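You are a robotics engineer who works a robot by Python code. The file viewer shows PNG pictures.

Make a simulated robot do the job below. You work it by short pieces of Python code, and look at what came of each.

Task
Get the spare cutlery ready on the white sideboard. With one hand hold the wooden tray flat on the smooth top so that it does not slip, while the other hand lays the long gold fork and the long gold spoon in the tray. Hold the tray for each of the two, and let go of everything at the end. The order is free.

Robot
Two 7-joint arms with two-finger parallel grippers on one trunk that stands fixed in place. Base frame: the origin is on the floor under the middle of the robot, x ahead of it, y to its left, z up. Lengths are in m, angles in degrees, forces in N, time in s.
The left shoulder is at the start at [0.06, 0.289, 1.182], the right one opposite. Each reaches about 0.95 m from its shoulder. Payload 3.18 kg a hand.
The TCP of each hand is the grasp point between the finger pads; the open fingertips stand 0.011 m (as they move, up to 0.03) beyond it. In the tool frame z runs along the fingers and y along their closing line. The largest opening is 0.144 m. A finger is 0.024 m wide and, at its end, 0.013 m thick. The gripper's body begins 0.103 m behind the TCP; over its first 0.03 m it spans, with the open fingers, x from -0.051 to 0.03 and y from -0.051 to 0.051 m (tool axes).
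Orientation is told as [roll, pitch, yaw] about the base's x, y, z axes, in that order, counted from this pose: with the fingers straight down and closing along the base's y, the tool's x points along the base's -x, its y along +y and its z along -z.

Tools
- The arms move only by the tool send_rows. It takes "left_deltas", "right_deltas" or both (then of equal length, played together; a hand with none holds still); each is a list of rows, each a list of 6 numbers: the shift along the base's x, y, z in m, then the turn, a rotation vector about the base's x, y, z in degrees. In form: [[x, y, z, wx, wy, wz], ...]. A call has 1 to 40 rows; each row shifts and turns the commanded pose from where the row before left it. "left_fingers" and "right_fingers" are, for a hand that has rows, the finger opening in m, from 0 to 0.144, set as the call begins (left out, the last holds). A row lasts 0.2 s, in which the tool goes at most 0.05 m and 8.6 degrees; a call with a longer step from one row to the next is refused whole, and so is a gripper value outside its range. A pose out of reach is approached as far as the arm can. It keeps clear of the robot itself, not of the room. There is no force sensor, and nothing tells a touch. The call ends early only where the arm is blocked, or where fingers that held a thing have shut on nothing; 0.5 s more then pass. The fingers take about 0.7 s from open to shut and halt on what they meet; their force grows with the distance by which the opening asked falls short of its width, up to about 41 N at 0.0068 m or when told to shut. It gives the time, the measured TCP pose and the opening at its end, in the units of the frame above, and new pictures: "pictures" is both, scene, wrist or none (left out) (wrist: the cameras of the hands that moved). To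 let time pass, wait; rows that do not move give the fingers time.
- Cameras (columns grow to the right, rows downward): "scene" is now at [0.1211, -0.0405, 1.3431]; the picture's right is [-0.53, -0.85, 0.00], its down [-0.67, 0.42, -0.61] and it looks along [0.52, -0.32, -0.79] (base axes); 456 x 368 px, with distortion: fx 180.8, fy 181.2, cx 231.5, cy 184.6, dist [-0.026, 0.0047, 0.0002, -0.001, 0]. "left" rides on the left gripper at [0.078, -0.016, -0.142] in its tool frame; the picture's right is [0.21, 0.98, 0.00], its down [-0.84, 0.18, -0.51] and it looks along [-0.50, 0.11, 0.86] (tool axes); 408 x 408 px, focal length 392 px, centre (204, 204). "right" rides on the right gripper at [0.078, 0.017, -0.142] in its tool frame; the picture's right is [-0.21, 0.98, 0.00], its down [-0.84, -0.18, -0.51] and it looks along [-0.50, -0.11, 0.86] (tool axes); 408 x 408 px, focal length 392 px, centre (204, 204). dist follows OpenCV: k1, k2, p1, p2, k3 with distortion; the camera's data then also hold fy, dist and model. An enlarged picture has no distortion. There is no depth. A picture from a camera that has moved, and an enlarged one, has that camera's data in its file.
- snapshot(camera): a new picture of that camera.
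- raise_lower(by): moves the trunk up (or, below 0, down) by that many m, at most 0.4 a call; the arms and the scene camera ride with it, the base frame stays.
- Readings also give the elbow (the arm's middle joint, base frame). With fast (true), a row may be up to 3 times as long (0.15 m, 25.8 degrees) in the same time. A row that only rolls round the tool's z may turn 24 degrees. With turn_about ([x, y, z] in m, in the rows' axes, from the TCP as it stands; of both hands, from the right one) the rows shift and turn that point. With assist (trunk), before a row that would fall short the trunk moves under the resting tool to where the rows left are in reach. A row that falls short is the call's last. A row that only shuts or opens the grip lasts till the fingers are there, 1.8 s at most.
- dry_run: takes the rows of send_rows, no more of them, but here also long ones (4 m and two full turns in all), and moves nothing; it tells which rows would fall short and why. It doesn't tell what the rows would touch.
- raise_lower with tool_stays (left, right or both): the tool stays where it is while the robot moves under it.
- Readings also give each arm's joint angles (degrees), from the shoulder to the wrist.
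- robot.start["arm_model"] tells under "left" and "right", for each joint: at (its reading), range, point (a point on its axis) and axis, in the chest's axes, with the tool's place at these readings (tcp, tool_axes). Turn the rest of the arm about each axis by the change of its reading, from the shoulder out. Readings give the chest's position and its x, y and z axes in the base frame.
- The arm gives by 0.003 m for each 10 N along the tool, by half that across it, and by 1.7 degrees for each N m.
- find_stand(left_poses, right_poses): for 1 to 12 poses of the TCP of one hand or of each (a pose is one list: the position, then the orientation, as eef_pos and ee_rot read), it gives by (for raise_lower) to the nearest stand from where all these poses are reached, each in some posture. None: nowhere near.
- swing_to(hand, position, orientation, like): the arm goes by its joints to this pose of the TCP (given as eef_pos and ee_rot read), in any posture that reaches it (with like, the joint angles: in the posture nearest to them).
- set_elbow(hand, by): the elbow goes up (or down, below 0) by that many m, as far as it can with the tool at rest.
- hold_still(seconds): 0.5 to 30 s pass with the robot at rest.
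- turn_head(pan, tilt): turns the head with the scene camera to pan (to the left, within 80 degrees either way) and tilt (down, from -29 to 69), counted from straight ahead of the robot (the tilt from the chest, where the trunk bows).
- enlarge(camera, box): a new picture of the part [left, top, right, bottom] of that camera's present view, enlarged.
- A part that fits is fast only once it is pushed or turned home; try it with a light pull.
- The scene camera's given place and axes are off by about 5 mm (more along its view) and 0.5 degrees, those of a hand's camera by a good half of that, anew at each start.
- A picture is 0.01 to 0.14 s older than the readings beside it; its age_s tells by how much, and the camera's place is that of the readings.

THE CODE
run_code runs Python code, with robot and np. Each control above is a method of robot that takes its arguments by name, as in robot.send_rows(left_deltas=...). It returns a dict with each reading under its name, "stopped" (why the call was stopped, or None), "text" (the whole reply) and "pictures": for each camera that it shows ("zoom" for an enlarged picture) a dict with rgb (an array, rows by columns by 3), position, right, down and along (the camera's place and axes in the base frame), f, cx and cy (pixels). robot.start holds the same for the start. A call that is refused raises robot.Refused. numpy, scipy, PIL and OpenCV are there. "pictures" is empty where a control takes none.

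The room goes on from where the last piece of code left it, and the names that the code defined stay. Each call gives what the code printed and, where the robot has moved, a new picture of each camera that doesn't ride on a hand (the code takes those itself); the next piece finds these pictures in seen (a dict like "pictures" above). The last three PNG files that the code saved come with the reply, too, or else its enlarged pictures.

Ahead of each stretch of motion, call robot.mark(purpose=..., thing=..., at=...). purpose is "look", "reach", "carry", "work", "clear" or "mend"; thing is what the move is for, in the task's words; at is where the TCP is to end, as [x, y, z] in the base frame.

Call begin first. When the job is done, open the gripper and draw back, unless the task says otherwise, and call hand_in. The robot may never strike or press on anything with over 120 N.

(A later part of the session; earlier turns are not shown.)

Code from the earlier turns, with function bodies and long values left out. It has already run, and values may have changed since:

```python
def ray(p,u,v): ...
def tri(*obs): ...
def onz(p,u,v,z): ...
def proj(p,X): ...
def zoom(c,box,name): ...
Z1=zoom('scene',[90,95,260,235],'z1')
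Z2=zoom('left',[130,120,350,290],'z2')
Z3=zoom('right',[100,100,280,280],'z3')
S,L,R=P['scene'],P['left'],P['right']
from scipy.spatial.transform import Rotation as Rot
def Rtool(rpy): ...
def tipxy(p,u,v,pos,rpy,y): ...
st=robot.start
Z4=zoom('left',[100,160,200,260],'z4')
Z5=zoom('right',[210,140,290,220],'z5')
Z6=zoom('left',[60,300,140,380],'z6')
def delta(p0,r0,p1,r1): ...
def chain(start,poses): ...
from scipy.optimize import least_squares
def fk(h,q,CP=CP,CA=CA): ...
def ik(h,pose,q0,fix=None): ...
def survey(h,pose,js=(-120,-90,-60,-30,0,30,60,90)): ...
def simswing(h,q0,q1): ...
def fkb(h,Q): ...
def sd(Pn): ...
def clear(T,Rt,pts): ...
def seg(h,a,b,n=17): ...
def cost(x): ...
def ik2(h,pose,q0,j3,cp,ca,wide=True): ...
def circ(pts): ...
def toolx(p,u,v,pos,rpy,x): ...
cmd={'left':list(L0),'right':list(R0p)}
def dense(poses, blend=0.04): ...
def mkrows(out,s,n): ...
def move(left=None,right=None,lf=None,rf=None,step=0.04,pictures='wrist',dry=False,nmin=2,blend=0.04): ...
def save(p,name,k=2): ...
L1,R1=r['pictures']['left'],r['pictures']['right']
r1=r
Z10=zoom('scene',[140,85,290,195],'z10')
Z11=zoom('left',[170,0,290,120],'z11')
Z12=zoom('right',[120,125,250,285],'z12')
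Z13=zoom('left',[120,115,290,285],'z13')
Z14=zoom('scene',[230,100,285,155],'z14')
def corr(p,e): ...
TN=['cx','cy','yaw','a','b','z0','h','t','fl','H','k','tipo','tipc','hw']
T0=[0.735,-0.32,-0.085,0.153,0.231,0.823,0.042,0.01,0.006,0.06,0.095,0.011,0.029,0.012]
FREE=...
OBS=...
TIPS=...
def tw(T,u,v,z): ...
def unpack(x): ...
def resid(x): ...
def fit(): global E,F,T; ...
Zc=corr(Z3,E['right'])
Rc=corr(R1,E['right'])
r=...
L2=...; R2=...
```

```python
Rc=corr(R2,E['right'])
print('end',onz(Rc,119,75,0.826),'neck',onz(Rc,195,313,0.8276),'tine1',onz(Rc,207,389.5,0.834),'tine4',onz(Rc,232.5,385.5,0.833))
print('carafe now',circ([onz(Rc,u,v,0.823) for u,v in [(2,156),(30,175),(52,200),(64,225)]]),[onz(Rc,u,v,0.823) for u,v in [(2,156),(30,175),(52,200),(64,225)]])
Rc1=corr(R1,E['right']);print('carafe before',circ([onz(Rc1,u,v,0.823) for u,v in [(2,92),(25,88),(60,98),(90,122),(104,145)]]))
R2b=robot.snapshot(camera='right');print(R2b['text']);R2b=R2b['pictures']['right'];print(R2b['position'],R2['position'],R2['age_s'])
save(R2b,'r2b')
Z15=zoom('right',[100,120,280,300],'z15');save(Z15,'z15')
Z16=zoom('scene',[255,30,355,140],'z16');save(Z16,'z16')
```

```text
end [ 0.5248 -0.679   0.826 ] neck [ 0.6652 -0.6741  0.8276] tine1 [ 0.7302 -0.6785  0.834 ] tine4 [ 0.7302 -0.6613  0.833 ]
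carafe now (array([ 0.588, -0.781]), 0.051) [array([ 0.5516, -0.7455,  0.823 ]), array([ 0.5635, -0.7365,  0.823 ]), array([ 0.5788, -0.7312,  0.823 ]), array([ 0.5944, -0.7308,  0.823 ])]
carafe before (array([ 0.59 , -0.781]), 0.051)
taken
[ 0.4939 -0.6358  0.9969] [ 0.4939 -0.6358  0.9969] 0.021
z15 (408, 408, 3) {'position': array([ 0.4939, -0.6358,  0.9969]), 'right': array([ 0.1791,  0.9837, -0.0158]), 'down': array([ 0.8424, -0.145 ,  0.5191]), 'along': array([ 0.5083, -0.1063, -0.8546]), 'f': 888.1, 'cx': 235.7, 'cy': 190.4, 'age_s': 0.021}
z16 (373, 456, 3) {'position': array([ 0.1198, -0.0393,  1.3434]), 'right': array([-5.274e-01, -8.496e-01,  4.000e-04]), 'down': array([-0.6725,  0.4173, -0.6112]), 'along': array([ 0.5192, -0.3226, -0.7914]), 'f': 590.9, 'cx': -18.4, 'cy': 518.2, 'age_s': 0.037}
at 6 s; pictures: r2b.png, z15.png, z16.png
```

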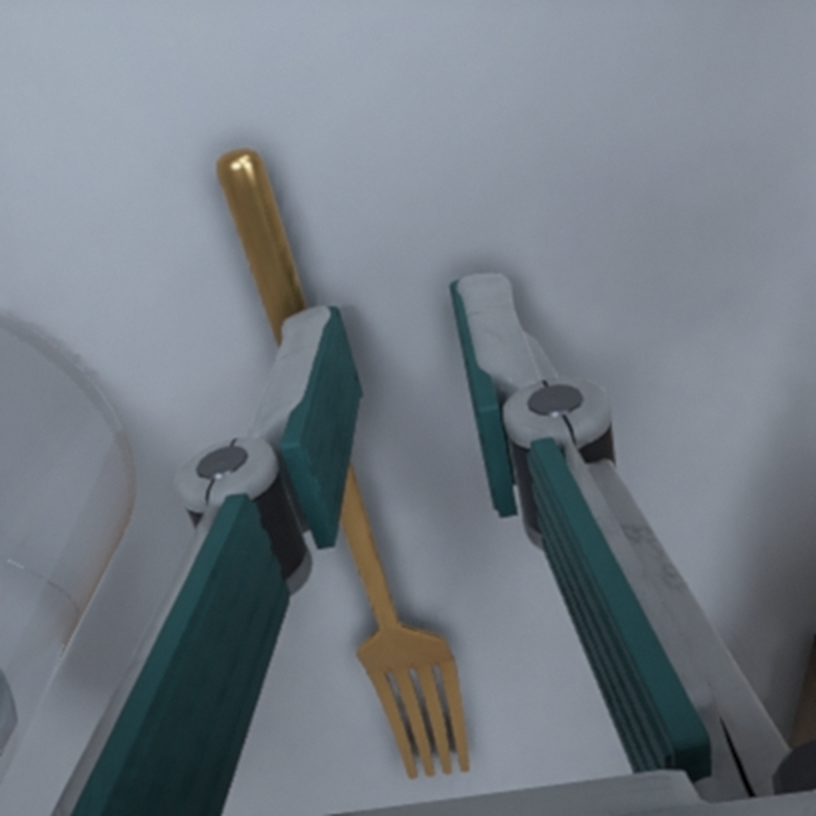

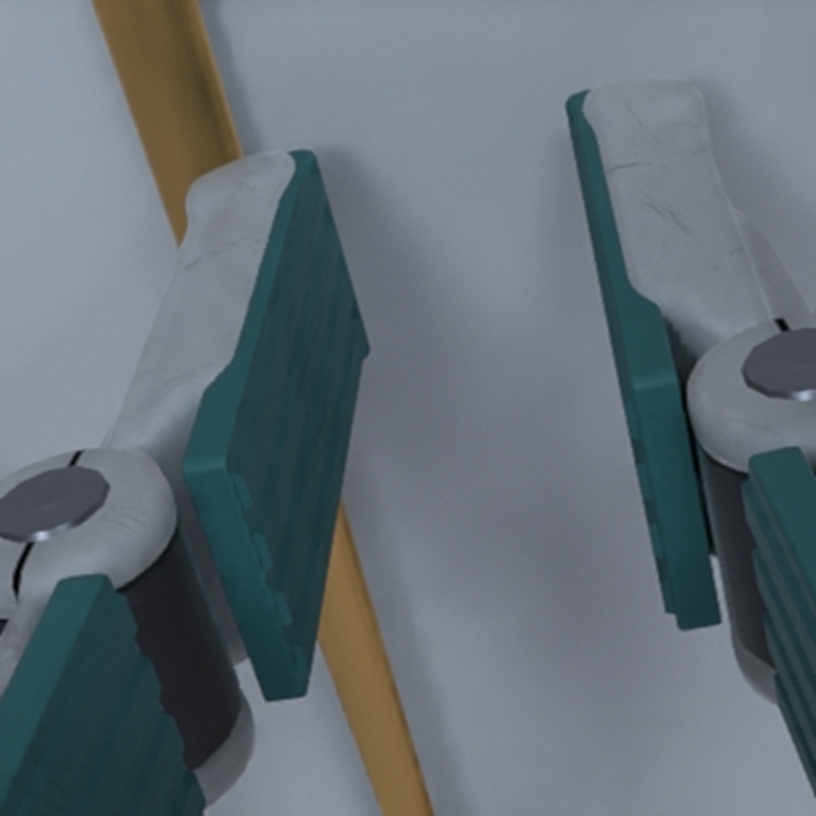

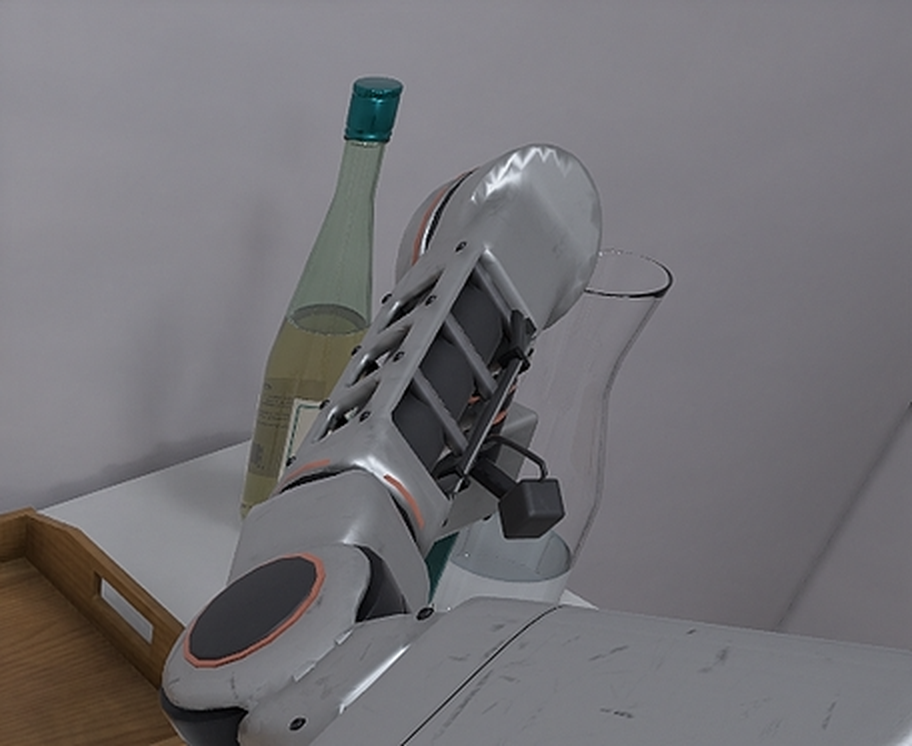

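```python
Lc=corr(L2,E['left'])
print('nlj',onz(Lc,267,53,0.8643),F['nlj'],'flt',onz(Lc,164,333,0.8643),F['flt'])
print('wall top',onz(Lc,196,211,0.8835),onz(Lc,217,213,0.8835),onz(Lc,233,53,0.864),onz(Lc,265,58,0.864))
Sc=corr(seen['scene'],E['scene']);print(proj(Sc,F['nlb']),proj(Sc,F['send']),proj(Sc,F['bowl']))
Zc=corr(Z16,E['scene'])
print('rim',[onz(Zc,u/2,v/2,1.075) for u,v in [(672,280),(630,297),(590,292),(630,252)]])
move(right=[[0.572,-0.6526,0.877,0,0,2],[0.637,-0.6725,0.875,-4,0,2]],dry=True)
```

```text
nlj [ 0.6091 -0.0788  0.8643] [ 0.61027512 -0.07832779  0.86428988] flt [ 0.9003 -0.1046  0.8643] [ 0.90484519 -0.10481011  0.86428988]
wall top [ 0.6678 -0.0928  0.8835] [ 0.6672 -0.0847  0.8835] [ 0.6109 -0.0886  0.864 ] [ 0.611 -0.079  0.864]
[173.96038341 179.63783668] [151.25791214 214.96202578] [132.25981901 180.07129294]
rim [array([ 0.5559, -0.7965,  1.075 ]), array([ 0.5525, -0.7555,  1.075 ]), array([ 0.5695, -0.7418,  1.075 ]), array([ 0.5977, -0.8108,  1.075 ])]
DRY 4 every row is in reach
at 6 s; pictures: scene
```

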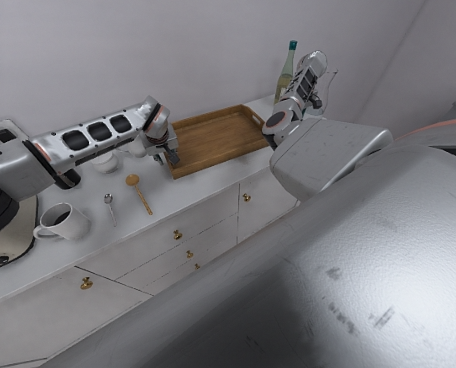

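```python
robot.mark(purpose='mend',thing='long gold fork',at=[0.636,-0.673,0.851])
r=move(left=[cmd['left']],lf=0.0,right=[[0.572,-0.6526,0.882,0,0,2],[0.636,-0.6723,0.875,-4,0,2]],step=0.028,blend=0.015)
if r:
    L3,R3=r['pictures']['left'],r['pictures']['right'];r3=r
    save(L3,'l3');save(R3,'r3')
```

```text
6 rows; stopped: None
time_s: 7.4
left_eef_pos: [0.6745, -0.0907, 0.8709]
left_ee_rot: [-0.2, -24.9, -5.1]
left_grip_width: 0.011
left_joint angles: [87.9, -6.4, -97.3, 61.6, -138.9, 84.7, -135.8]
left_elbow: [0.4162, 0.2153, 1.1476]
right_eef_pos: [0.636, -0.6728, 0.8758]
right_ee_rot: [-3.9, 0.0, 1.7]
right_grip_width: 0.0261
right_joint angles: [76.2, 17.7, 58.0, 37.0, 88.1, 116.1, 91.8]
right_elbow: [0.3885, -0.4253, 1.1002]
left joints allow a turn about the tool's z of: [40.0, -320.0]
right joints allow a turn about the tool's z of: [80.0, -260.0]
trunk travel left (down, up): [-0.263, 0.107]
chest position: [0.0407, -0.0003, 1.1819]
chest axes: [[0.9989, 0.0, -0.0479], [0.0, 1.0, -0.0002], [0.0479, 0.0002, 0.9989]]
head pan, tilt: [-31.8, 52.4]
at 7 s; pictures: scene, l3.png, r3.png
```

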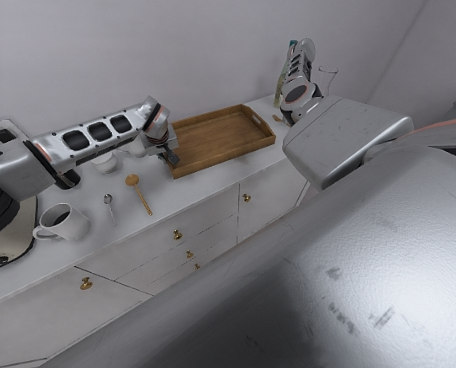

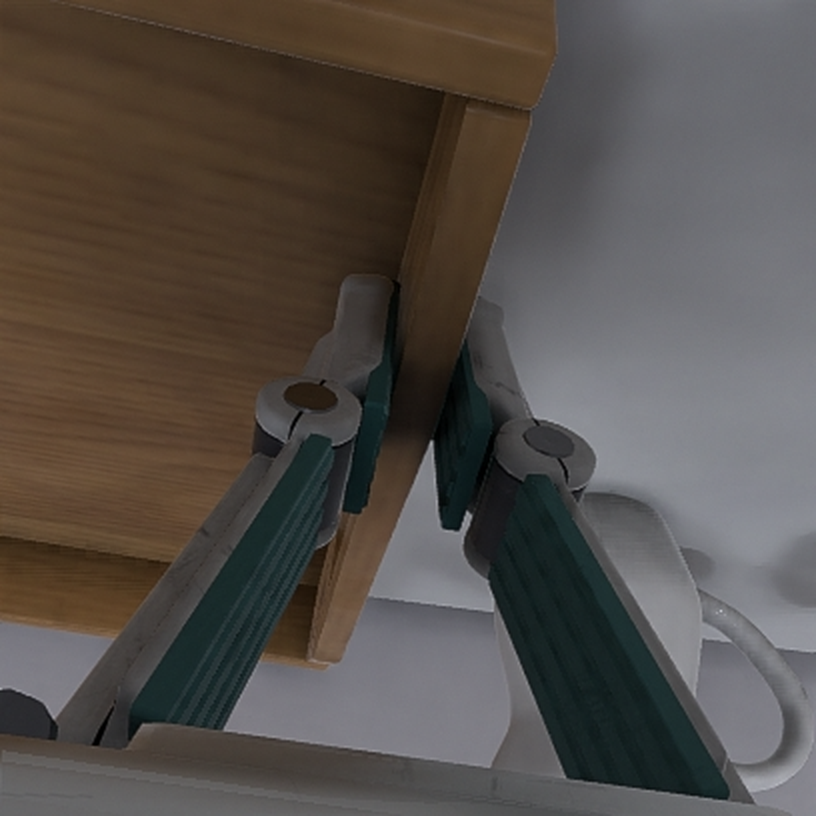

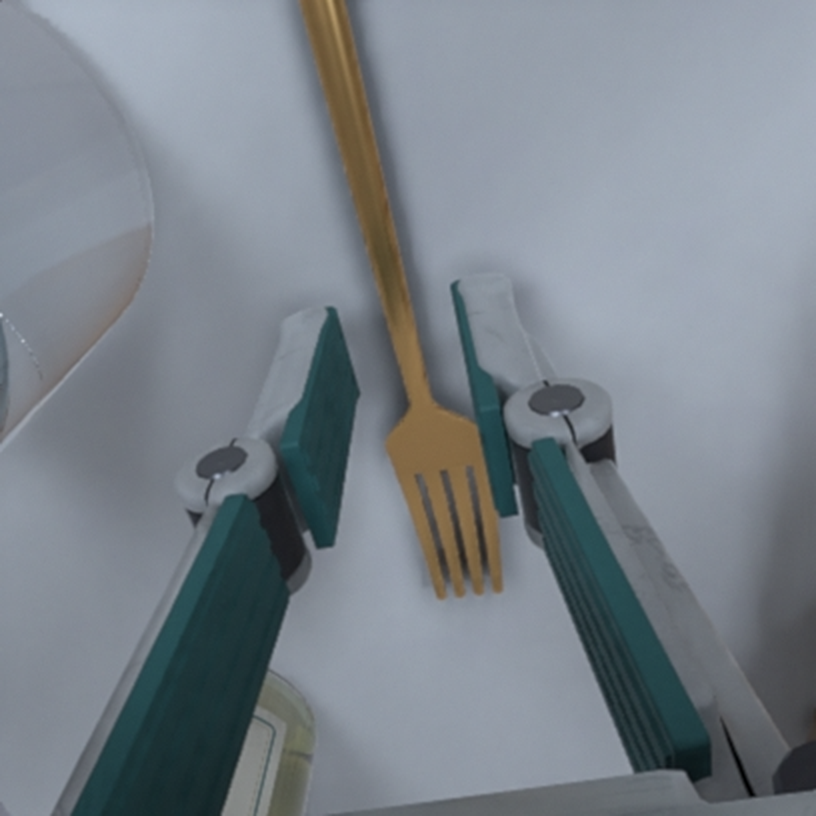

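```python
Rc=corr(R3,E['right']);Rc2=corr(R2,E['right'])
print('neck',tri((Rc,210.5,202),(Rc2,195,313)),'tine1',tri((Rc,221,300),(Rc2,207,389.5)),'sh',tri((Rc,193,221),(Rc2,178.5,326)))
pts=[(onz(Rc,u1,v,0.825)+onz(Rc,u2,v,0.825))/2 for u1,u2,v in [(151,173,0),(176,194,100),(198,211,180)]];print(pts)
yf=np.interp(0.633,[p[0] for p in pts],[p[1] for p in pts]);print(yf)
if abs(yf+0.675)<0.004:
    robot.mark(purpose='reach',thing='long gold fork',at=[0.633,float(yf)+0.002,0.851])
    r=move(right=[[0.633,float(yf)+0.0025,0.850,-4,0,2]],step=0.016)
    R4=r['pictures']['right'];r4=r;save(R4,'r4')
    Z17=zoom('scene',[255,30,355,140],'z17');save(Z17,'z17')
```

```text
neck (array([ 0.6666, -0.6751,  0.8262]), [0.0006, 0.0006]) tine1 (array([ 0.741 , -0.681 ,  0.8267]), [0.0005, 0.0005]) sh (array([ 0.6803, -0.6882,  0.8223]), [0.0004, 0.0004])
[array([ 0.56445, -0.67925,  0.825  ]), array([ 0.6084 , -0.67825,  0.825  ]), array([ 0.653 , -0.6767,  0.825 ])]
-0.677395067264574
3 rows; stopped: None
time_s: 8.5
left_eef_pos: [0.6744, -0.0907, 0.8709]
left_ee_rot: [-0.2, -24.9, -5.1]
left_grip_width: 0.011
left_joint angles: [87.9, -6.4, -97.3, 61.6, -138.9, 84.7, -135.8]
left_elbow: [0.4162, 0.2153, 1.1476]
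right_eef_pos: [0.635, -0.6761, 0.8502]
right_ee_rot: [-3.9, -0.1, 1.8]
right_grip_width: 0.0261
right_joint angles: [74.5, 18.2, 59.3, 35.5, 90.6, 112.3, 94.2]
right_elbow: [0.3845, -0.4307, 1.0937]
right joints allow a turn about the tool's z of: [70.0, -260.0]
trunk travel left (down, up): [-0.263, 0.107]
chest position: [0.0407, -0.0004, 1.1819]
chest axes: [[0.9989, 0.0, -0.0478], [0.0, 1.0, -0.0001], [0.0478, 0.0001, 0.9989]]
head pan, tilt: [-31.8, 52.4]
z17 (373, 456, 3) {'position': array([ 0.1214, -0.0404,  1.3432]), 'right': array([-5.274e-01, -8.496e-01,  2.000e-04]), 'down': array([-0.6733,  0.4178, -0.61  ]), 'along': array([ 0.5182, -0.3219, -0.7924]), 'f': 590.9, 'cx': -18.4, 'cy': 518.2, 'age_s': 0.034}
at 9 s; pictures: scene, r4.png, z17.png
```

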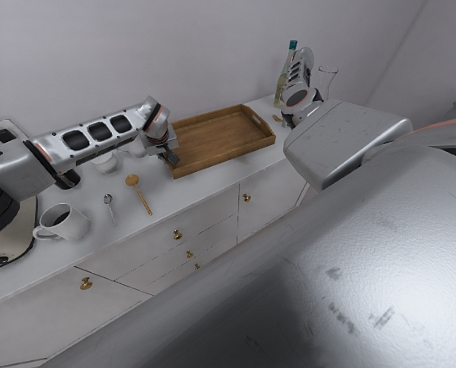

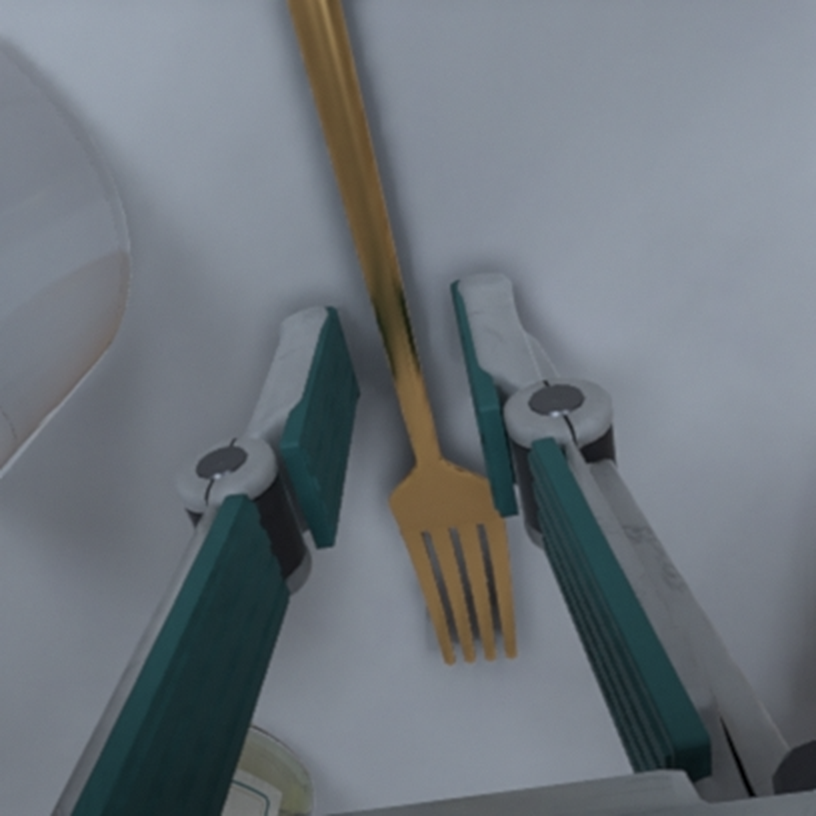

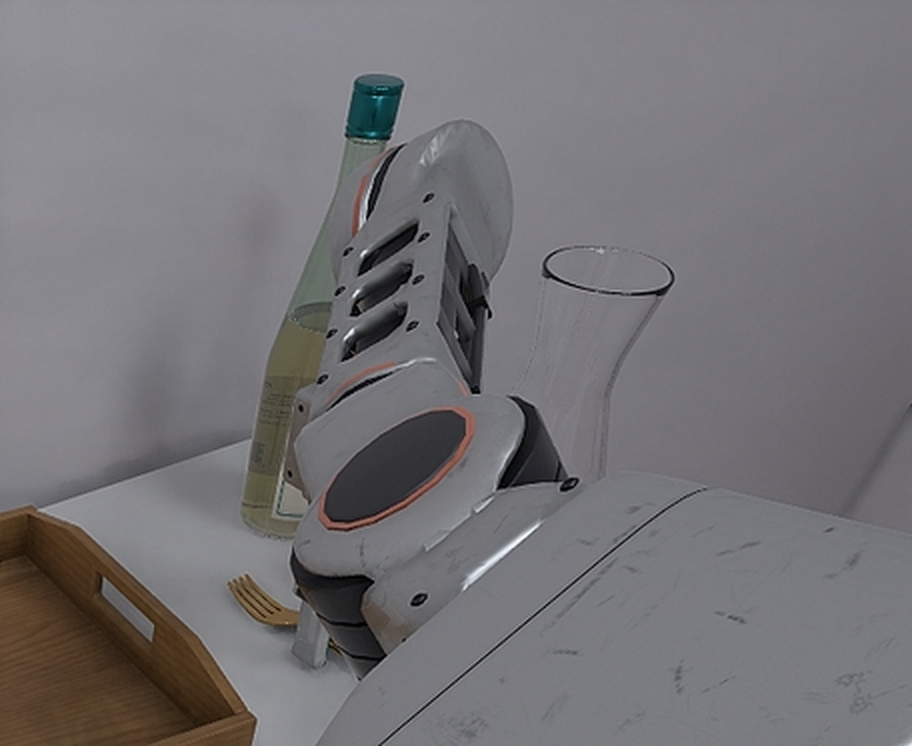

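```python
r=robot.send_rows(right_deltas=[[0,0,0,0,0,0]],right_fingers=0.0,pictures='wrist')
print(r['text']);R5=r['pictures']['right'];r5=r;save(R5,'r5')
for y in [-0.40,-0.36,-0.33]:
    print(y,robot.dry_run(right_deltas=chain(cmd['right'],[[0.633,-0.665,0.945,-4,0,2],[0.728,y,0.945,-4,0,-5],[0.728,y,0.86,-4,0,-5],[0.728,y,0.94,-4,0,-5],[0.65,-0.537,0.94,0,0,-5],[0.645,-0.537,0.875,0,0,-5]]))['text'])
```

```text
time_s: 9.3
left_eef_pos: [0.6744, -0.0907, 0.8709]
left_ee_rot: [-0.2, -24.9, -5.1]
left_grip_width: 0.011
left_joint angles: [87.9, -6.4, -97.3, 61.6, -138.9, 84.7, -135.8]
left_elbow: [0.4162, 0.2153, 1.1476]
right_eef_pos: [0.635, -0.6762, 0.8499]
right_ee_rot: [-3.9, -0.1, 1.8]
right_grip_width: 0.0115
right_joint angles: [74.5, 18.2, 59.4, 35.5, 90.6, 112.2, 94.3]
right_elbow: [0.3845, -0.4307, 1.0937]
right joints allow a turn about the tool's z of: [70.0, -260.0]
trunk travel left (down, up): [-0.263, 0.107]
chest position: [0.0407, -0.0004, 1.1819]
chest axes: [[0.9989, 0.0, -0.0479], [0.0, 1.0, -0.0001], [0.0479, 0.0001, 0.9989]]
head pan, tilt: [-31.8, 52.4]
-0.4 every row is in reach
-0.36 every row is in reach
-0.33 every row is in reach
at 9 s; pictures: scene, r5.png
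```

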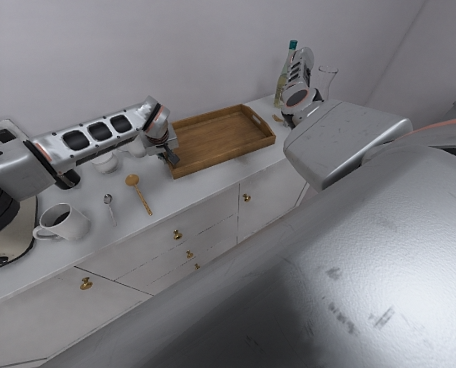

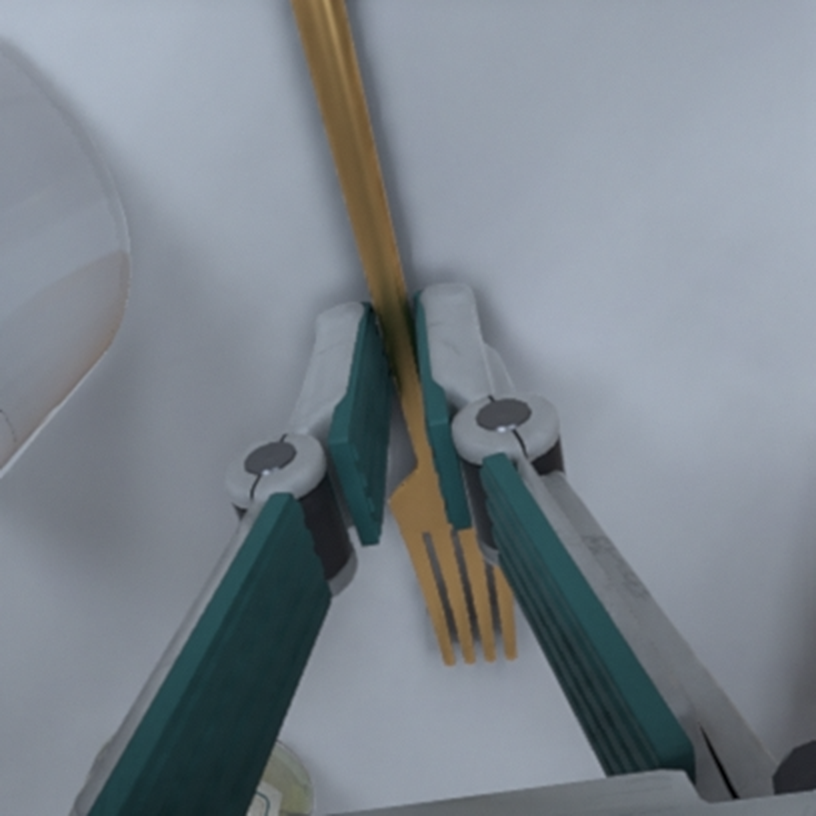

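```python
Z18=zoom('right',[150,125,250,225],'z18');save(Z18,'z18')
Z19=zoom('scene',[265,100,310,137],'z19');save(Z19,'z19')
```

```text
z18 (408, 408, 3) {'position': array([ 0.5558, -0.6519,  0.9911]), 'right': array([ 0.1773,  0.982 , -0.0643]), 'down': array([ 0.8446, -0.1183,  0.5221]), 'along': array([ 0.5051, -0.1469, -0.8505]), 'f': 1598.5, 'cx': 220.3, 'cy': 322.3, 'age_s': 0.022}
z19 (373, 456, 3) {'position': array([ 0.1214, -0.0405,  1.3431]), 'right': array([-5.275e-01, -8.496e-01,  2.000e-04]), 'down': array([-0.6733,  0.4178, -0.61  ]), 'along': array([ 0.5182, -0.3219, -0.7924]), 'f': 1783.2, 'cx': -329.6, 'cy': 842.4, 'age_s': 0.038}
at 9 s; pictures: z18.png, z19.png
```

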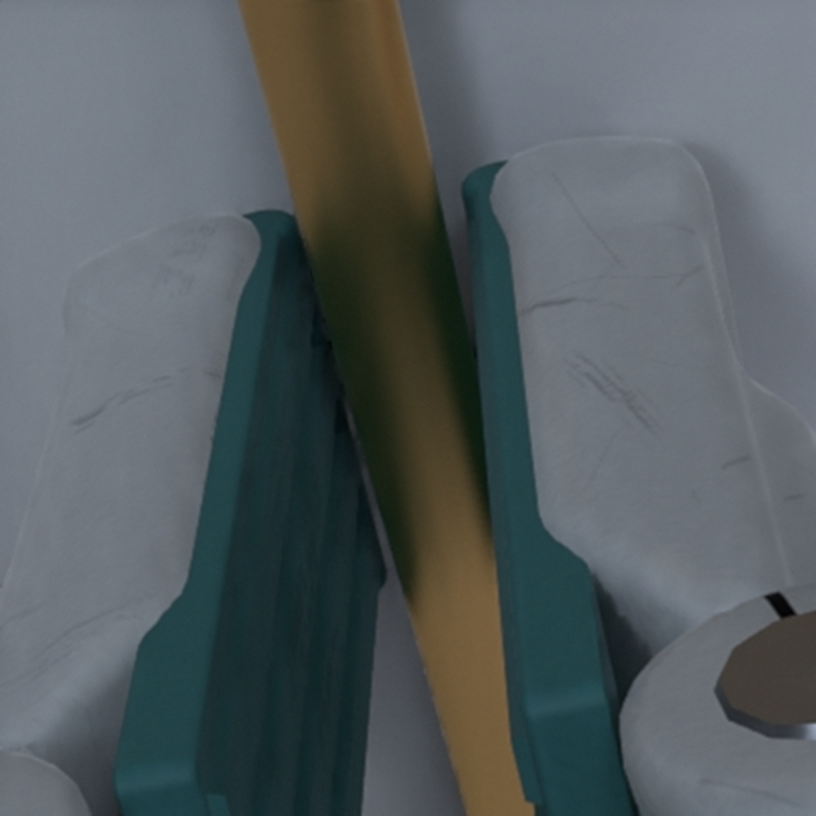

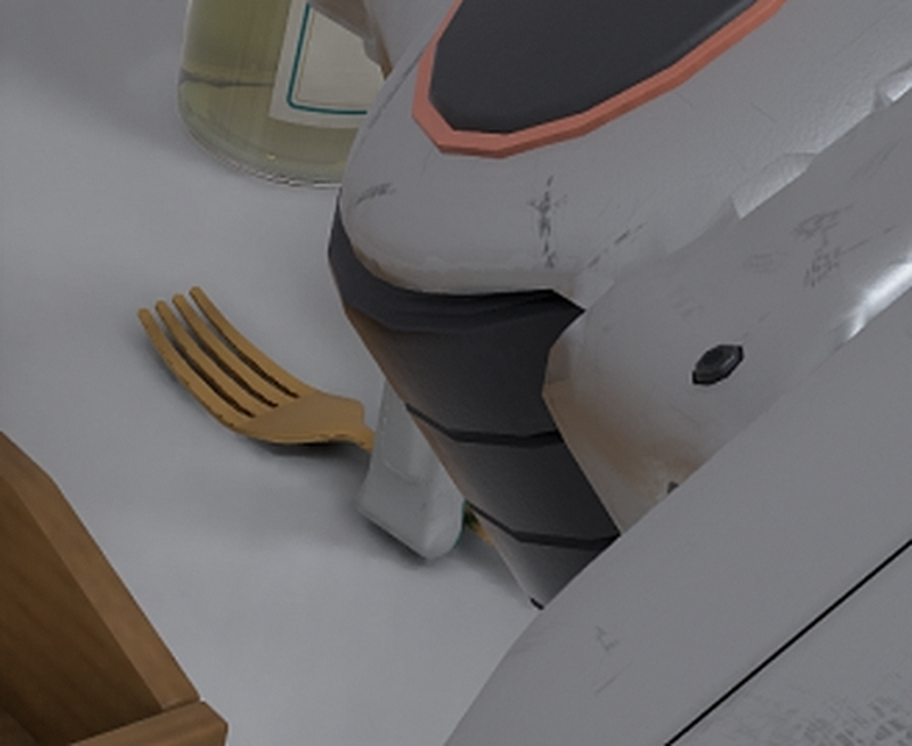

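```python
robot.mark(purpose='carry',thing='long gold fork',at=[0.729,-0.39,0.86])
r=move(right=[[0.636,-0.668,0.95,-4,0,2],[0.728,-0.39,0.95,-4,0,-5],[0.728,-0.39,0.882,-4,0,-5]],step=0.04,blend=0.055)
if r:
    R6=r['pictures']['right'];r6=r;save(R6,'r6')
    Z20=zoom('scene',[140,85,290,195],'z20');save(Z20,'z20')
```

```text
17 rows; stopped: None
time_s: 13.4
left_eef_pos: [0.6744, -0.0908, 0.8709]
left_ee_rot: [-0.2, -24.9, -5.1]
left_grip_width: 0.011
left_joint angles: [87.9, -6.4, -97.3, 61.5, -138.8, 84.8, -135.9]
left_elbow: [0.4162, 0.2153, 1.1476]
right_eef_pos: [0.7265, -0.3896, 0.881]
right_ee_rot: [-3.7, -0.2, -4.9]
right_grip_width: 0.0115
right_joint angles: [74.9, -8.2, 48.4, 42.8, 84.8, 123.2, 117.6]
right_elbow: [0.4124, -0.2601, 1.0916]
right joints allow a turn about the tool's z of: [50.0, -290.0]
trunk travel left (down, up): [-0.263, 0.107]
chest position: [0.0407, -0.0004, 1.182]
chest axes: [[0.9989, 0.0, -0.0478], [0.0, 1.0, -0.0001], [0.0478, 0.0001, 0.9989]]
head pan, tilt: [-31.8, 52.4]
z20 (373, 456, 3) {'position': array([ 0.1213, -0.0405,  1.3432]), 'right': array([-5.274e-01, -8.496e-01,  2.000e-04]), 'down': array([-0.6733,  0.4178, -0.61  ]), 'along': array([ 0.5182, -0.3219, -0.7924]), 'f': 543.0, 'cx': 278.0, 'cy': 321.7, 'age_s': 0.041}
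at 13 s; pictures: scene, r6.png, z20.png
```

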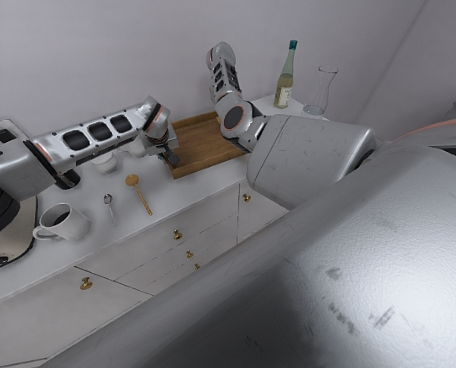

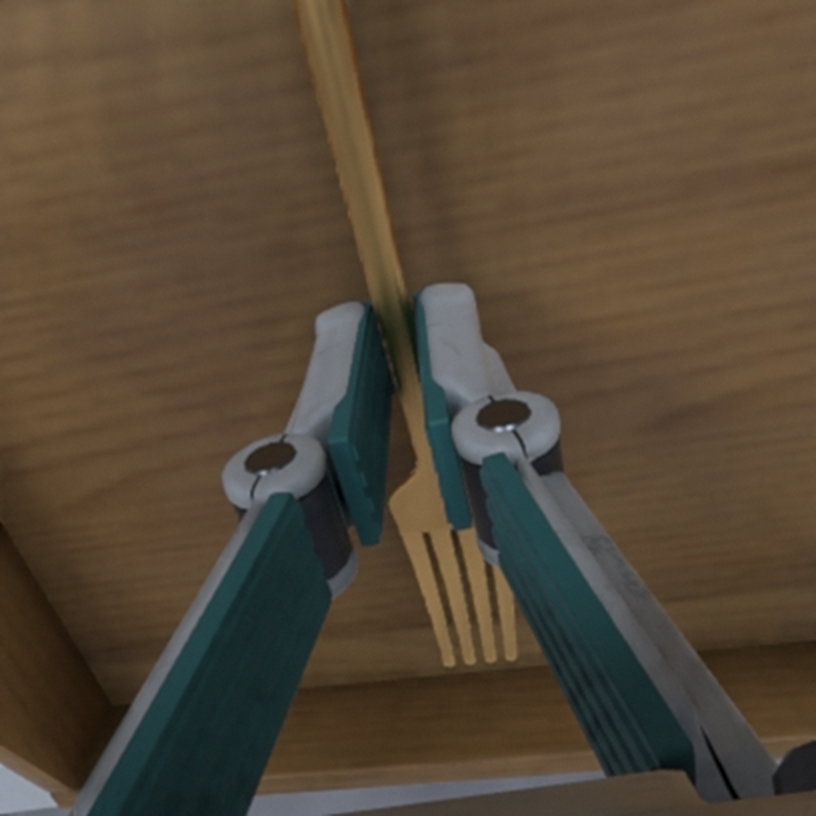

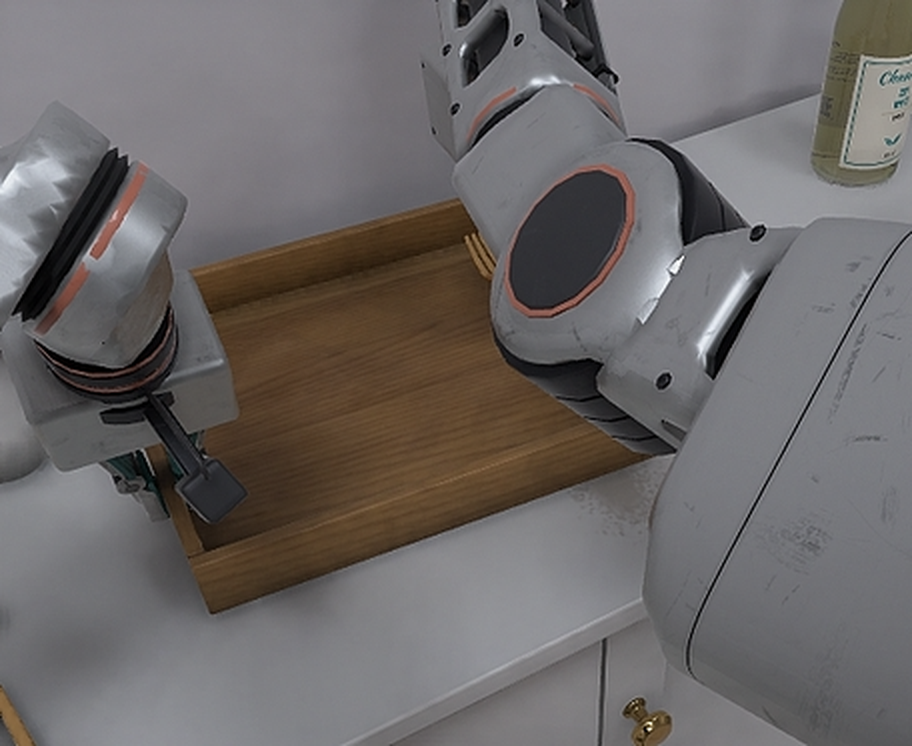

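```python
print(tri((corr(R6,E['right']),55.5,353.5),(corr(Z14,E['scene']),115.5,76),(corr(R,E['right']),257,324)),onz(corr(R6,E['right']),55.5,353.5,0.8307),F['frf'])
r=move(right=[[0.728,-0.39,0.8595,-4,0,-5]],step=0.014)
R7=r['pictures']['right'];r7=r;save(R7,'r7')
Z21=zoom('right',[150,125,250,225],'z21');save(Z21,'z21')
```

```text
(array([ 0.8522, -0.5478,  0.8329]), [0.0008, 0.0012, 0.0005]) [ 0.8549 -0.5492  0.8307] [ 0.8543725  -0.55074815  0.83068754]
3 rows; stopped: None
time_s: 15.2
left_eef_pos: [0.6744, -0.0908, 0.8709]
left_ee_rot: [-0.2, -24.9, -5.1]
left_grip_width: 0.011
left_joint angles: [87.9, -6.4, -97.3, 61.5, -138.8, 84.7, -135.9]
left_elbow: [0.4162, 0.2153, 1.1476]
right_eef_pos: [0.7282, -0.3908, 0.8594]
right_ee_rot: [-3.9, -0.3, -4.8]
right_grip_width: 0.0115
right_joint angles: [68.5, -0.7, 23.7, 40.8, 107.4, 128.7, 122.7]
right_elbow: [0.4042, -0.2985, 1.0599]
right joints allow a turn about the tool's z of: [10.0, -310.0]
trunk travel left (down, up): [-0.263, 0.107]
chest position: [0.0406, -0.0005, 1.1823]
chest axes: [[0.9989, 0.0, -0.0474], [0.0, 1.0, 0.0], [0.0474, 0.0, 0.9989]]
head pan, tilt: [-31.8, 52.4]
z21 (408, 408, 3) {'position': array([ 0.652 , -0.3571,  0.9992]), 'right': array([ 0.2925,  0.954 , -0.0658]), 'down': array([ 0.8254, -0.2171,  0.5211]), 'along': array([ 0.4829, -0.2067, -0.8509]), 'f': 1598.5, 'cx': 220.3, 'cy': 322.3, 'age_s': 0.017}
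at 15 s; pictures: scene, r7.png, z21.png
```

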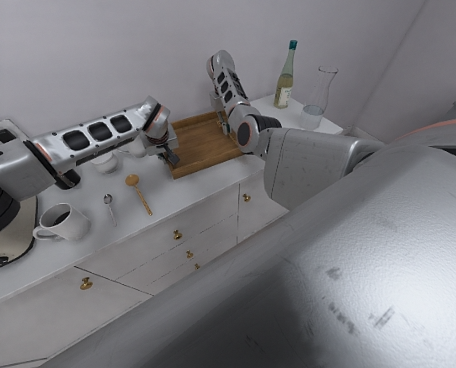

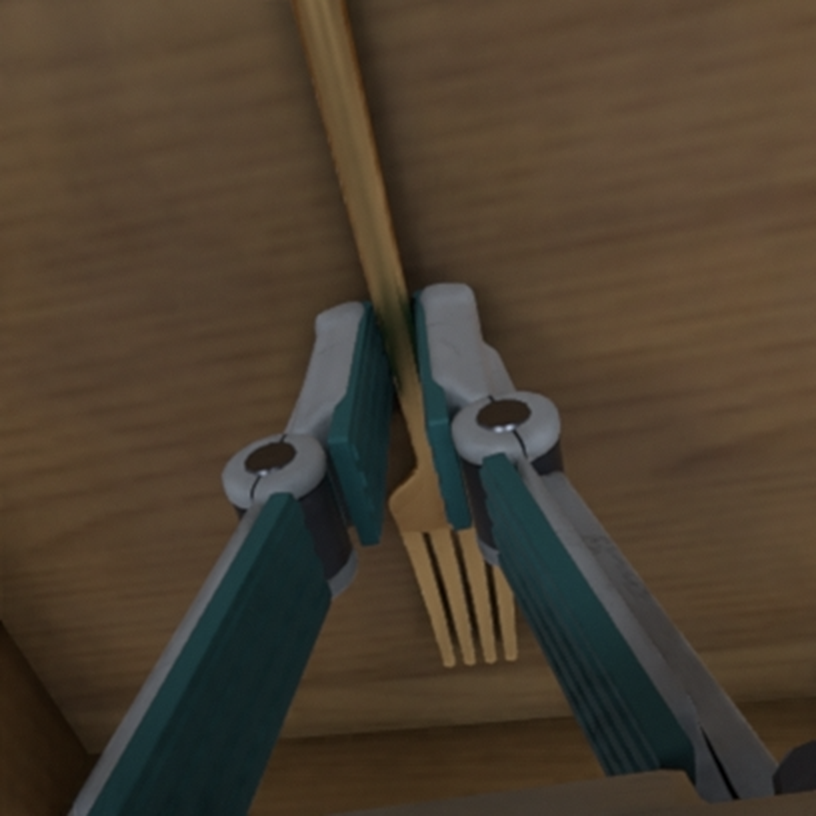

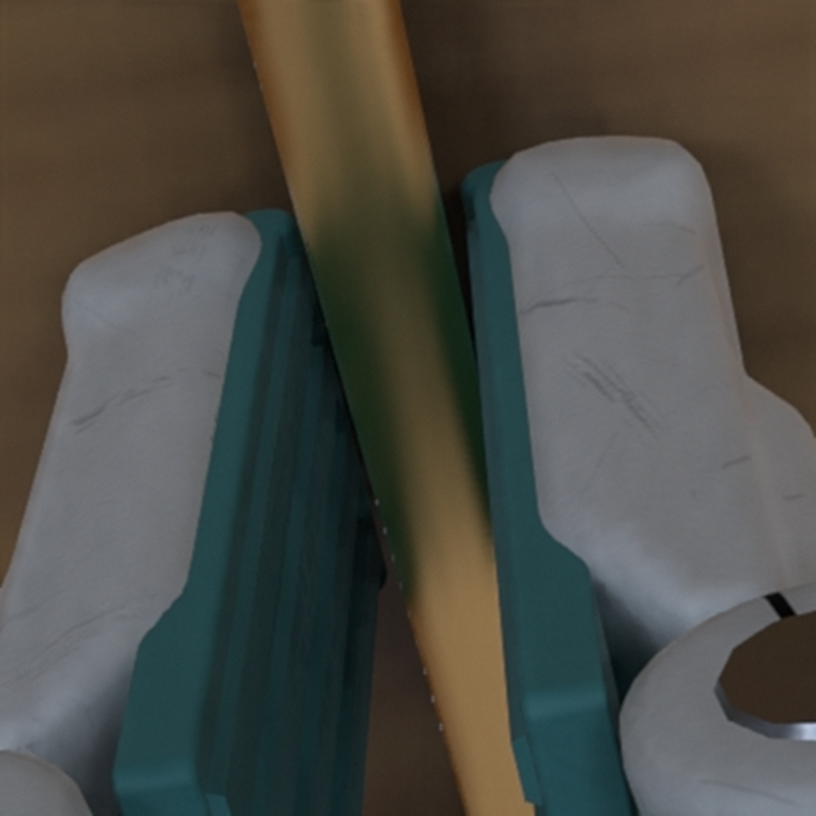

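```python
robot.mark(purpose='clear',thing='long gold fork',at=[0.728,-0.39,0.86])
r=robot.send_rows(right_deltas=[[0,0,0,0,0,0]],right_fingers=0.036,pictures='wrist')
print(r['right_eef_pos'],r['right_ee_rot'],r['right_grip_width']);R8=r['pictures']['right'];save(R8,'r8')
robot.mark(purpose='reach',thing='wooden tray',at=[0.645,-0.537,0.875])
r=move(right=[[0.726,-0.39,0.945,-3,0,-5],[0.645,-0.5362,0.945,0,0,-5],[0.645,-0.5362,0.875,0,0,-5]],step=0.036,blend=0.04)
if r:
    R9=r['pictures']['right'];r9=r;save(R9,'r9')
    Z22=zoom('scene',[90,85,290,235],'z22');save(Z22,'z22')
```

```text
[0.7282, -0.3907, 0.8604] [-3.9, -0.4, -4.8] 0.0358
13 rows; stopped: None
time_s: 19.1
left_eef_pos: [0.6744, -0.0908, 0.8709]
left_ee_rot: [-0.2, -24.9, -5.1]
left_grip_width: 0.011
left_joint angles: [87.9, -6.4, -97.3, 61.5, -138.8, 84.7, -135.9]
left_elbow: [0.4185, 0.2165, 1.1468]
right_eef_pos: [0.6462, -0.5363, 0.8749]
right_ee_rot: [-0.2, 0.0, -5.0]
right_grip_width: 0.0363
right_joint angles: [67.5, 1.3, 49.7, 60.1, 82.5, 136.9, 88.3]
right_elbow: [0.3975, -0.3199, 1.0429]
right joints allow a turn about the tool's z of: [80.0, -270.0]
trunk travel left (down, up): [-0.263, 0.107]
chest position: [0.0406, -0.0004, 1.1821]
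chest axes: [[0.9989, 0.0, -0.0477], [0.0, 1.0, 0.0], [0.0477, 0.0, 0.9989]]
head pan, tilt: [-31.8, 52.4]
z22 (373, 456, 3) {'position': array([ 0.1213, -0.0405,  1.3433]), 'right': array([-5.275e-01, -8.496e-01,  2.000e-04]), 'down': array([-0.6732,  0.4179, -0.61  ]), 'along': array([ 0.5182, -0.3219, -0.7924]), 'f': 405.6, 'cx': 323.0, 'cy': 242.7, 'age_s': 0.019}
at 19 s; pictures: scene, r8.png, r9.png, z22.png
```

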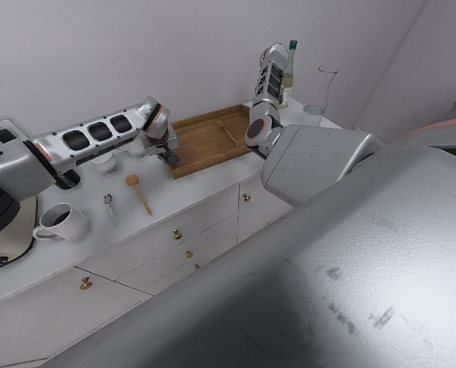

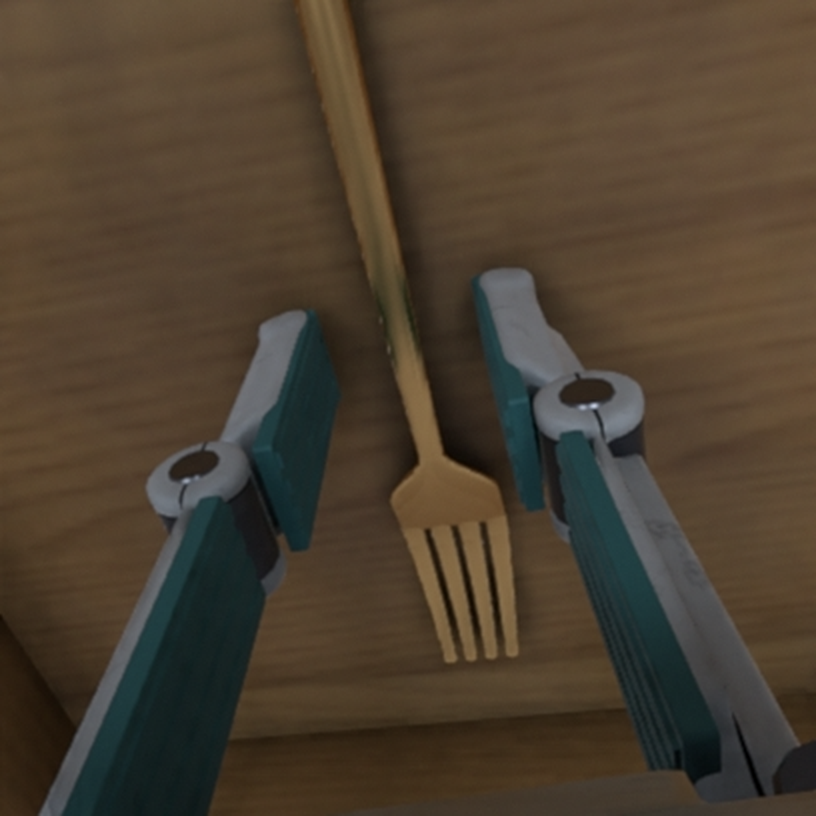

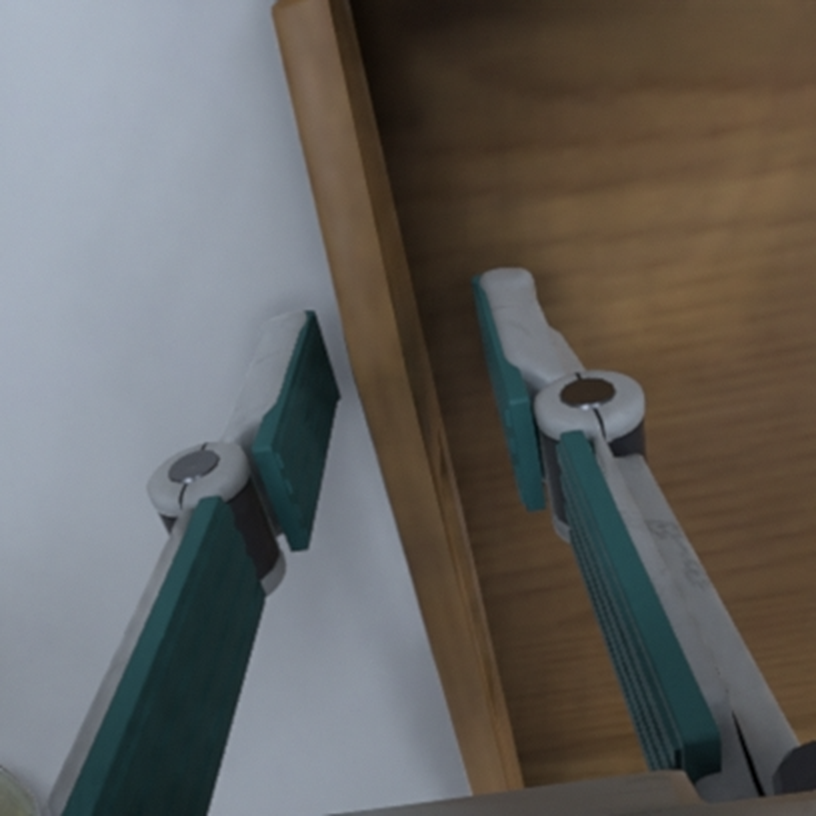

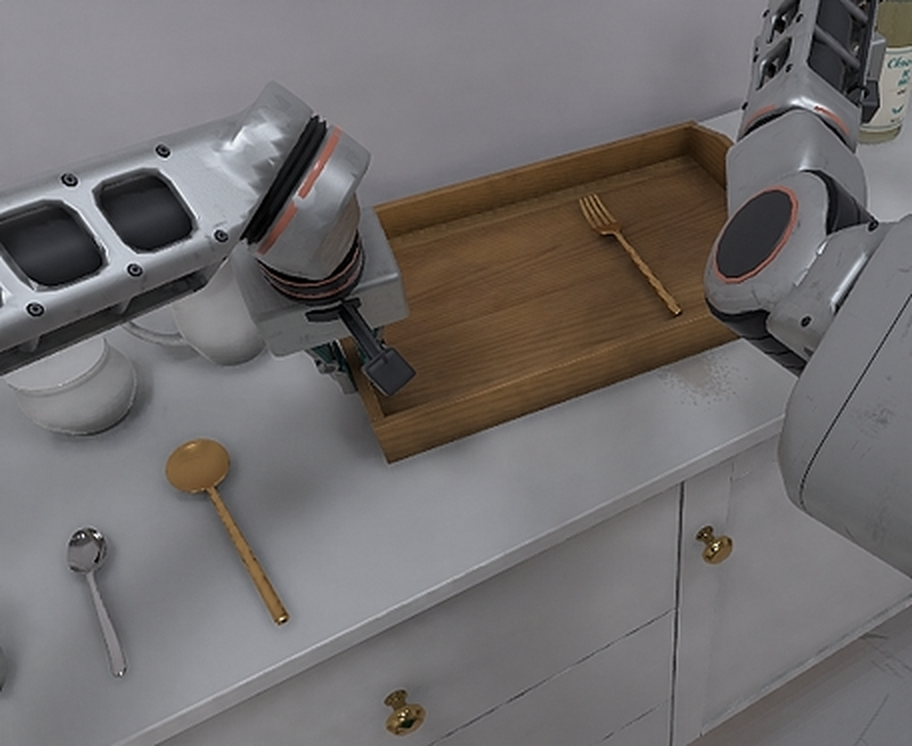

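```python
Rc=corr(R9,E['right']);print('wall',onz(Rc,177,190,0.8835),onz(Rc,203,187,0.8835),onz(Rc,236,395,0.8835),onz(Rc,254,392,0.8835))
Zc=corr(Z2,E['left']);print('spoon',onz(Zc,245,78,0.824),onz(Zc,229,165,0.825),onz(Zc,211,262,0.826),onz(Zc,199,321,0.83))
Zc=corr(Z22,E['scene']);print('spoon now',onz(Zc,141.5,312,0.824),onz(Zc,105,245,0.826),'before',onz(corr(Z1,E['scene']),167,319,0.824))
for pitch in [-24,-27]:
  for roll,yaw,xy in [(0,-25,(0.708,-0.156)),(-4,-25,(0.712,-0.16)),(-4,-15,(0.718,-0.145)),(-5,-5,(0.72,-0.145)),(0,-20,(0.715,-0.152))]:
    Rm=Rot.from_euler('z',yaw,degrees=True)*Rot.from_euler('x',roll,degrees=True)*Rot.from_euler('y',pitch,degrees=True);e=Rm.as_euler('xyz',degrees=True).tolist()
    Ls=[[0.65,-0.086,0.945,0,pitch,-5],[0.57,0.05,0.92,0,pitch,6],[0.585,0.05,0.85,0,pitch,6],[0.585,0.05,0.945,0,pitch,6],[*xy,0.945,*e],[*xy,0.86,*e],[xy[0]-0.03,xy[1]+0.01,0.95,*e]]
    print(pitch,roll,yaw,xy,robot.dry_run(left_deltas=chain(cmd['left'],Ls))['text'][:150])
```

```text
wall [ 0.6324 -0.5425  0.8835] [ 0.6341 -0.5329  0.8835] [ 0.7596 -0.5531  0.8835] [ 0.7599 -0.5433  0.8835]
spoon [0.4973 0.0394 0.824 ] [0.5636 0.0467 0.825 ] [0.6489 0.056  0.826 ] [0.7053 0.0606 0.83  ]
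spoon now [0.4934 0.0409 0.824 ] [0.6449 0.0557 0.826 ] before [0.4941 0.0405 0.824 ]
-24 0 -25 (0.708, -0.156) left hand would fall short: row 5, 6 (row 5: the arm would meet the robot's body; short by 0.006 m and 1.0 degrees; another posture of the arm reaches
-24 -4 -25 (0.712, -0.16) left hand would fall short: row 5, 6 (row 5: the arm would meet the robot's body; short by 0.005 m and 1.0 degrees; another posture of the arm reaches
-24 -4 -15 (0.718, -0.145) left hand would fall short: row 6 (row 6: the arm would meet the robot's body; short by 0.031 m and 0.0 degrees; another posture of the arm reaches th
-24 -5 -5 (0.72, -0.145) left hand would fall short: row 5, 6 (row 5: the arm would meet the robot's body; short by 0.01 m and 1.0 degrees; another posture of the arm reaches 
-24 0 -20 (0.715, -0.152) left hand would fall short: row 5, 6 (row 5: the arm would meet the robot's body; short by 0.01 m and 1.0 degrees; another posture of the arm reaches 
-27 0 -25 (0.708, -0.156) every row is in reach
-27 -4 -25 (0.712, -0.16) every row is in reach
-27 -4 -15 (0.718, -0.145) every row is in reach
-27 -5 -5 (0.72, -0.145) left hand would fall short: row 6 (row 6: the arm would meet the robot's body; short by 0.043 m and 0.0 degrees; another posture of the arm reaches th
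-27 0 -20 (0.715, -0.152) left hand would fall short: row 6 (row 6: the arm would meet the robot's body; short by 0.011 m and 0.0 degrees; another posture of the arm reaches th
at 19 s; pictures: scene
```

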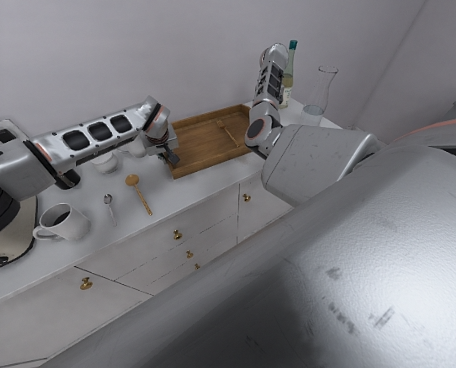

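```python
robot.mark(purpose='work',thing='hold the wooden tray',at=[0.646,-0.5385,0.874])
r=robot.send_rows(right_deltas=[[0,-0.0018,-0.0005,0,0,0]],right_fingers=0.0,left_deltas=[[0,0,0,0,0,0]],left_fingers=0.032)
cmd['right'][1]-=0.0018;cmd['right'][2]-=0.0005
print(r['text'])
if r['left_grip_width']>0.025:
    robot.mark(purpose='reach',thing='long gold spoon',at=[0.588,0.0495,0.851])
    r=move(left=[[0.645,-0.086,0.94,0,-26,-4],[0.58,0.049,0.935,0,-30,6.3],[0.585,0.0498,0.882,0,-30,6.3]],step=0.036,blend=0.035)
    if r:
        L10=r['pictures']['left'];r10=r;save(L10,'l10')
        R10=robot.snapshot(camera='right')['pictures']['right'];save(R10,'r10')
```

```text
time_s: 21.0
left_eef_pos: [0.6733, -0.0888, 0.8731]
left_ee_rot: [0.0, -24.9, -5.2]
left_grip_width: 0.0322
left_joint angles: [88.1, -6.2, -97.3, 61.9, -138.8, 84.9, -135.8]
left_elbow: [0.419, 0.2175, 1.1483]
right_eef_pos: [0.6448, -0.5365, 0.8745]
right_ee_rot: [0.2, -0.1, -5.2]
right_grip_width: 0.0113
right_joint angles: [67.6, 1.7, 49.9, 59.6, 82.6, 136.9, 88.6]
right_elbow: [0.3984, -0.3225, 1.0436]
left joints allow a turn about the tool's z of: [40.0, -320.0]
right joints allow a turn about the tool's z of: [80.0, -270.0]
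trunk travel left (down, up): [-0.263, 0.107]
chest position: [0.0403, -0.0005, 1.1821]
chest axes: [[0.9989, 0.0, -0.0474], [0.0, 1.0, 0.0], [0.0474, 0.0, 0.9989]]
head pan, tilt: [-31.8, 52.4]
11 rows; stopped: None
time_s: 23.7
left_eef_pos: [0.5871, 0.0505, 0.8824]
left_ee_rot: [0.2, -29.8, 6.2]
left_grip_width: 0.0322
left_joint angles: [96.3, 15.4, -106.9, 103.6, -148.8, 93.2, -106.4]
left_elbow: [0.4199, 0.3593, 1.1953]
right_eef_pos: [0.6448, -0.5364, 0.8746]
right_ee_rot: [-0.1, 0.0, -5.2]
right_grip_width: 0.0113
right_joint angles: [67.6, 1.6, 49.8, 59.8, 82.4, 137.0, 88.5]
right_elbow: [0.3996, -0.3238, 1.0453]
left joints allow a turn about the tool's z of: [100.0, -290.0]
trunk travel left (down, up): [-0.263, 0.107]
chest position: [0.0405, -0.0004, 1.1816]
chest axes: [[0.9988, 0.0, -0.0481], [0.0, 1.0, -0.0001], [0.0481, 0.0001, 0.9988]]
head pan, tilt: [-31.8, 52.4]
at 24 s; pictures: scene, l10.png, r10.png
```

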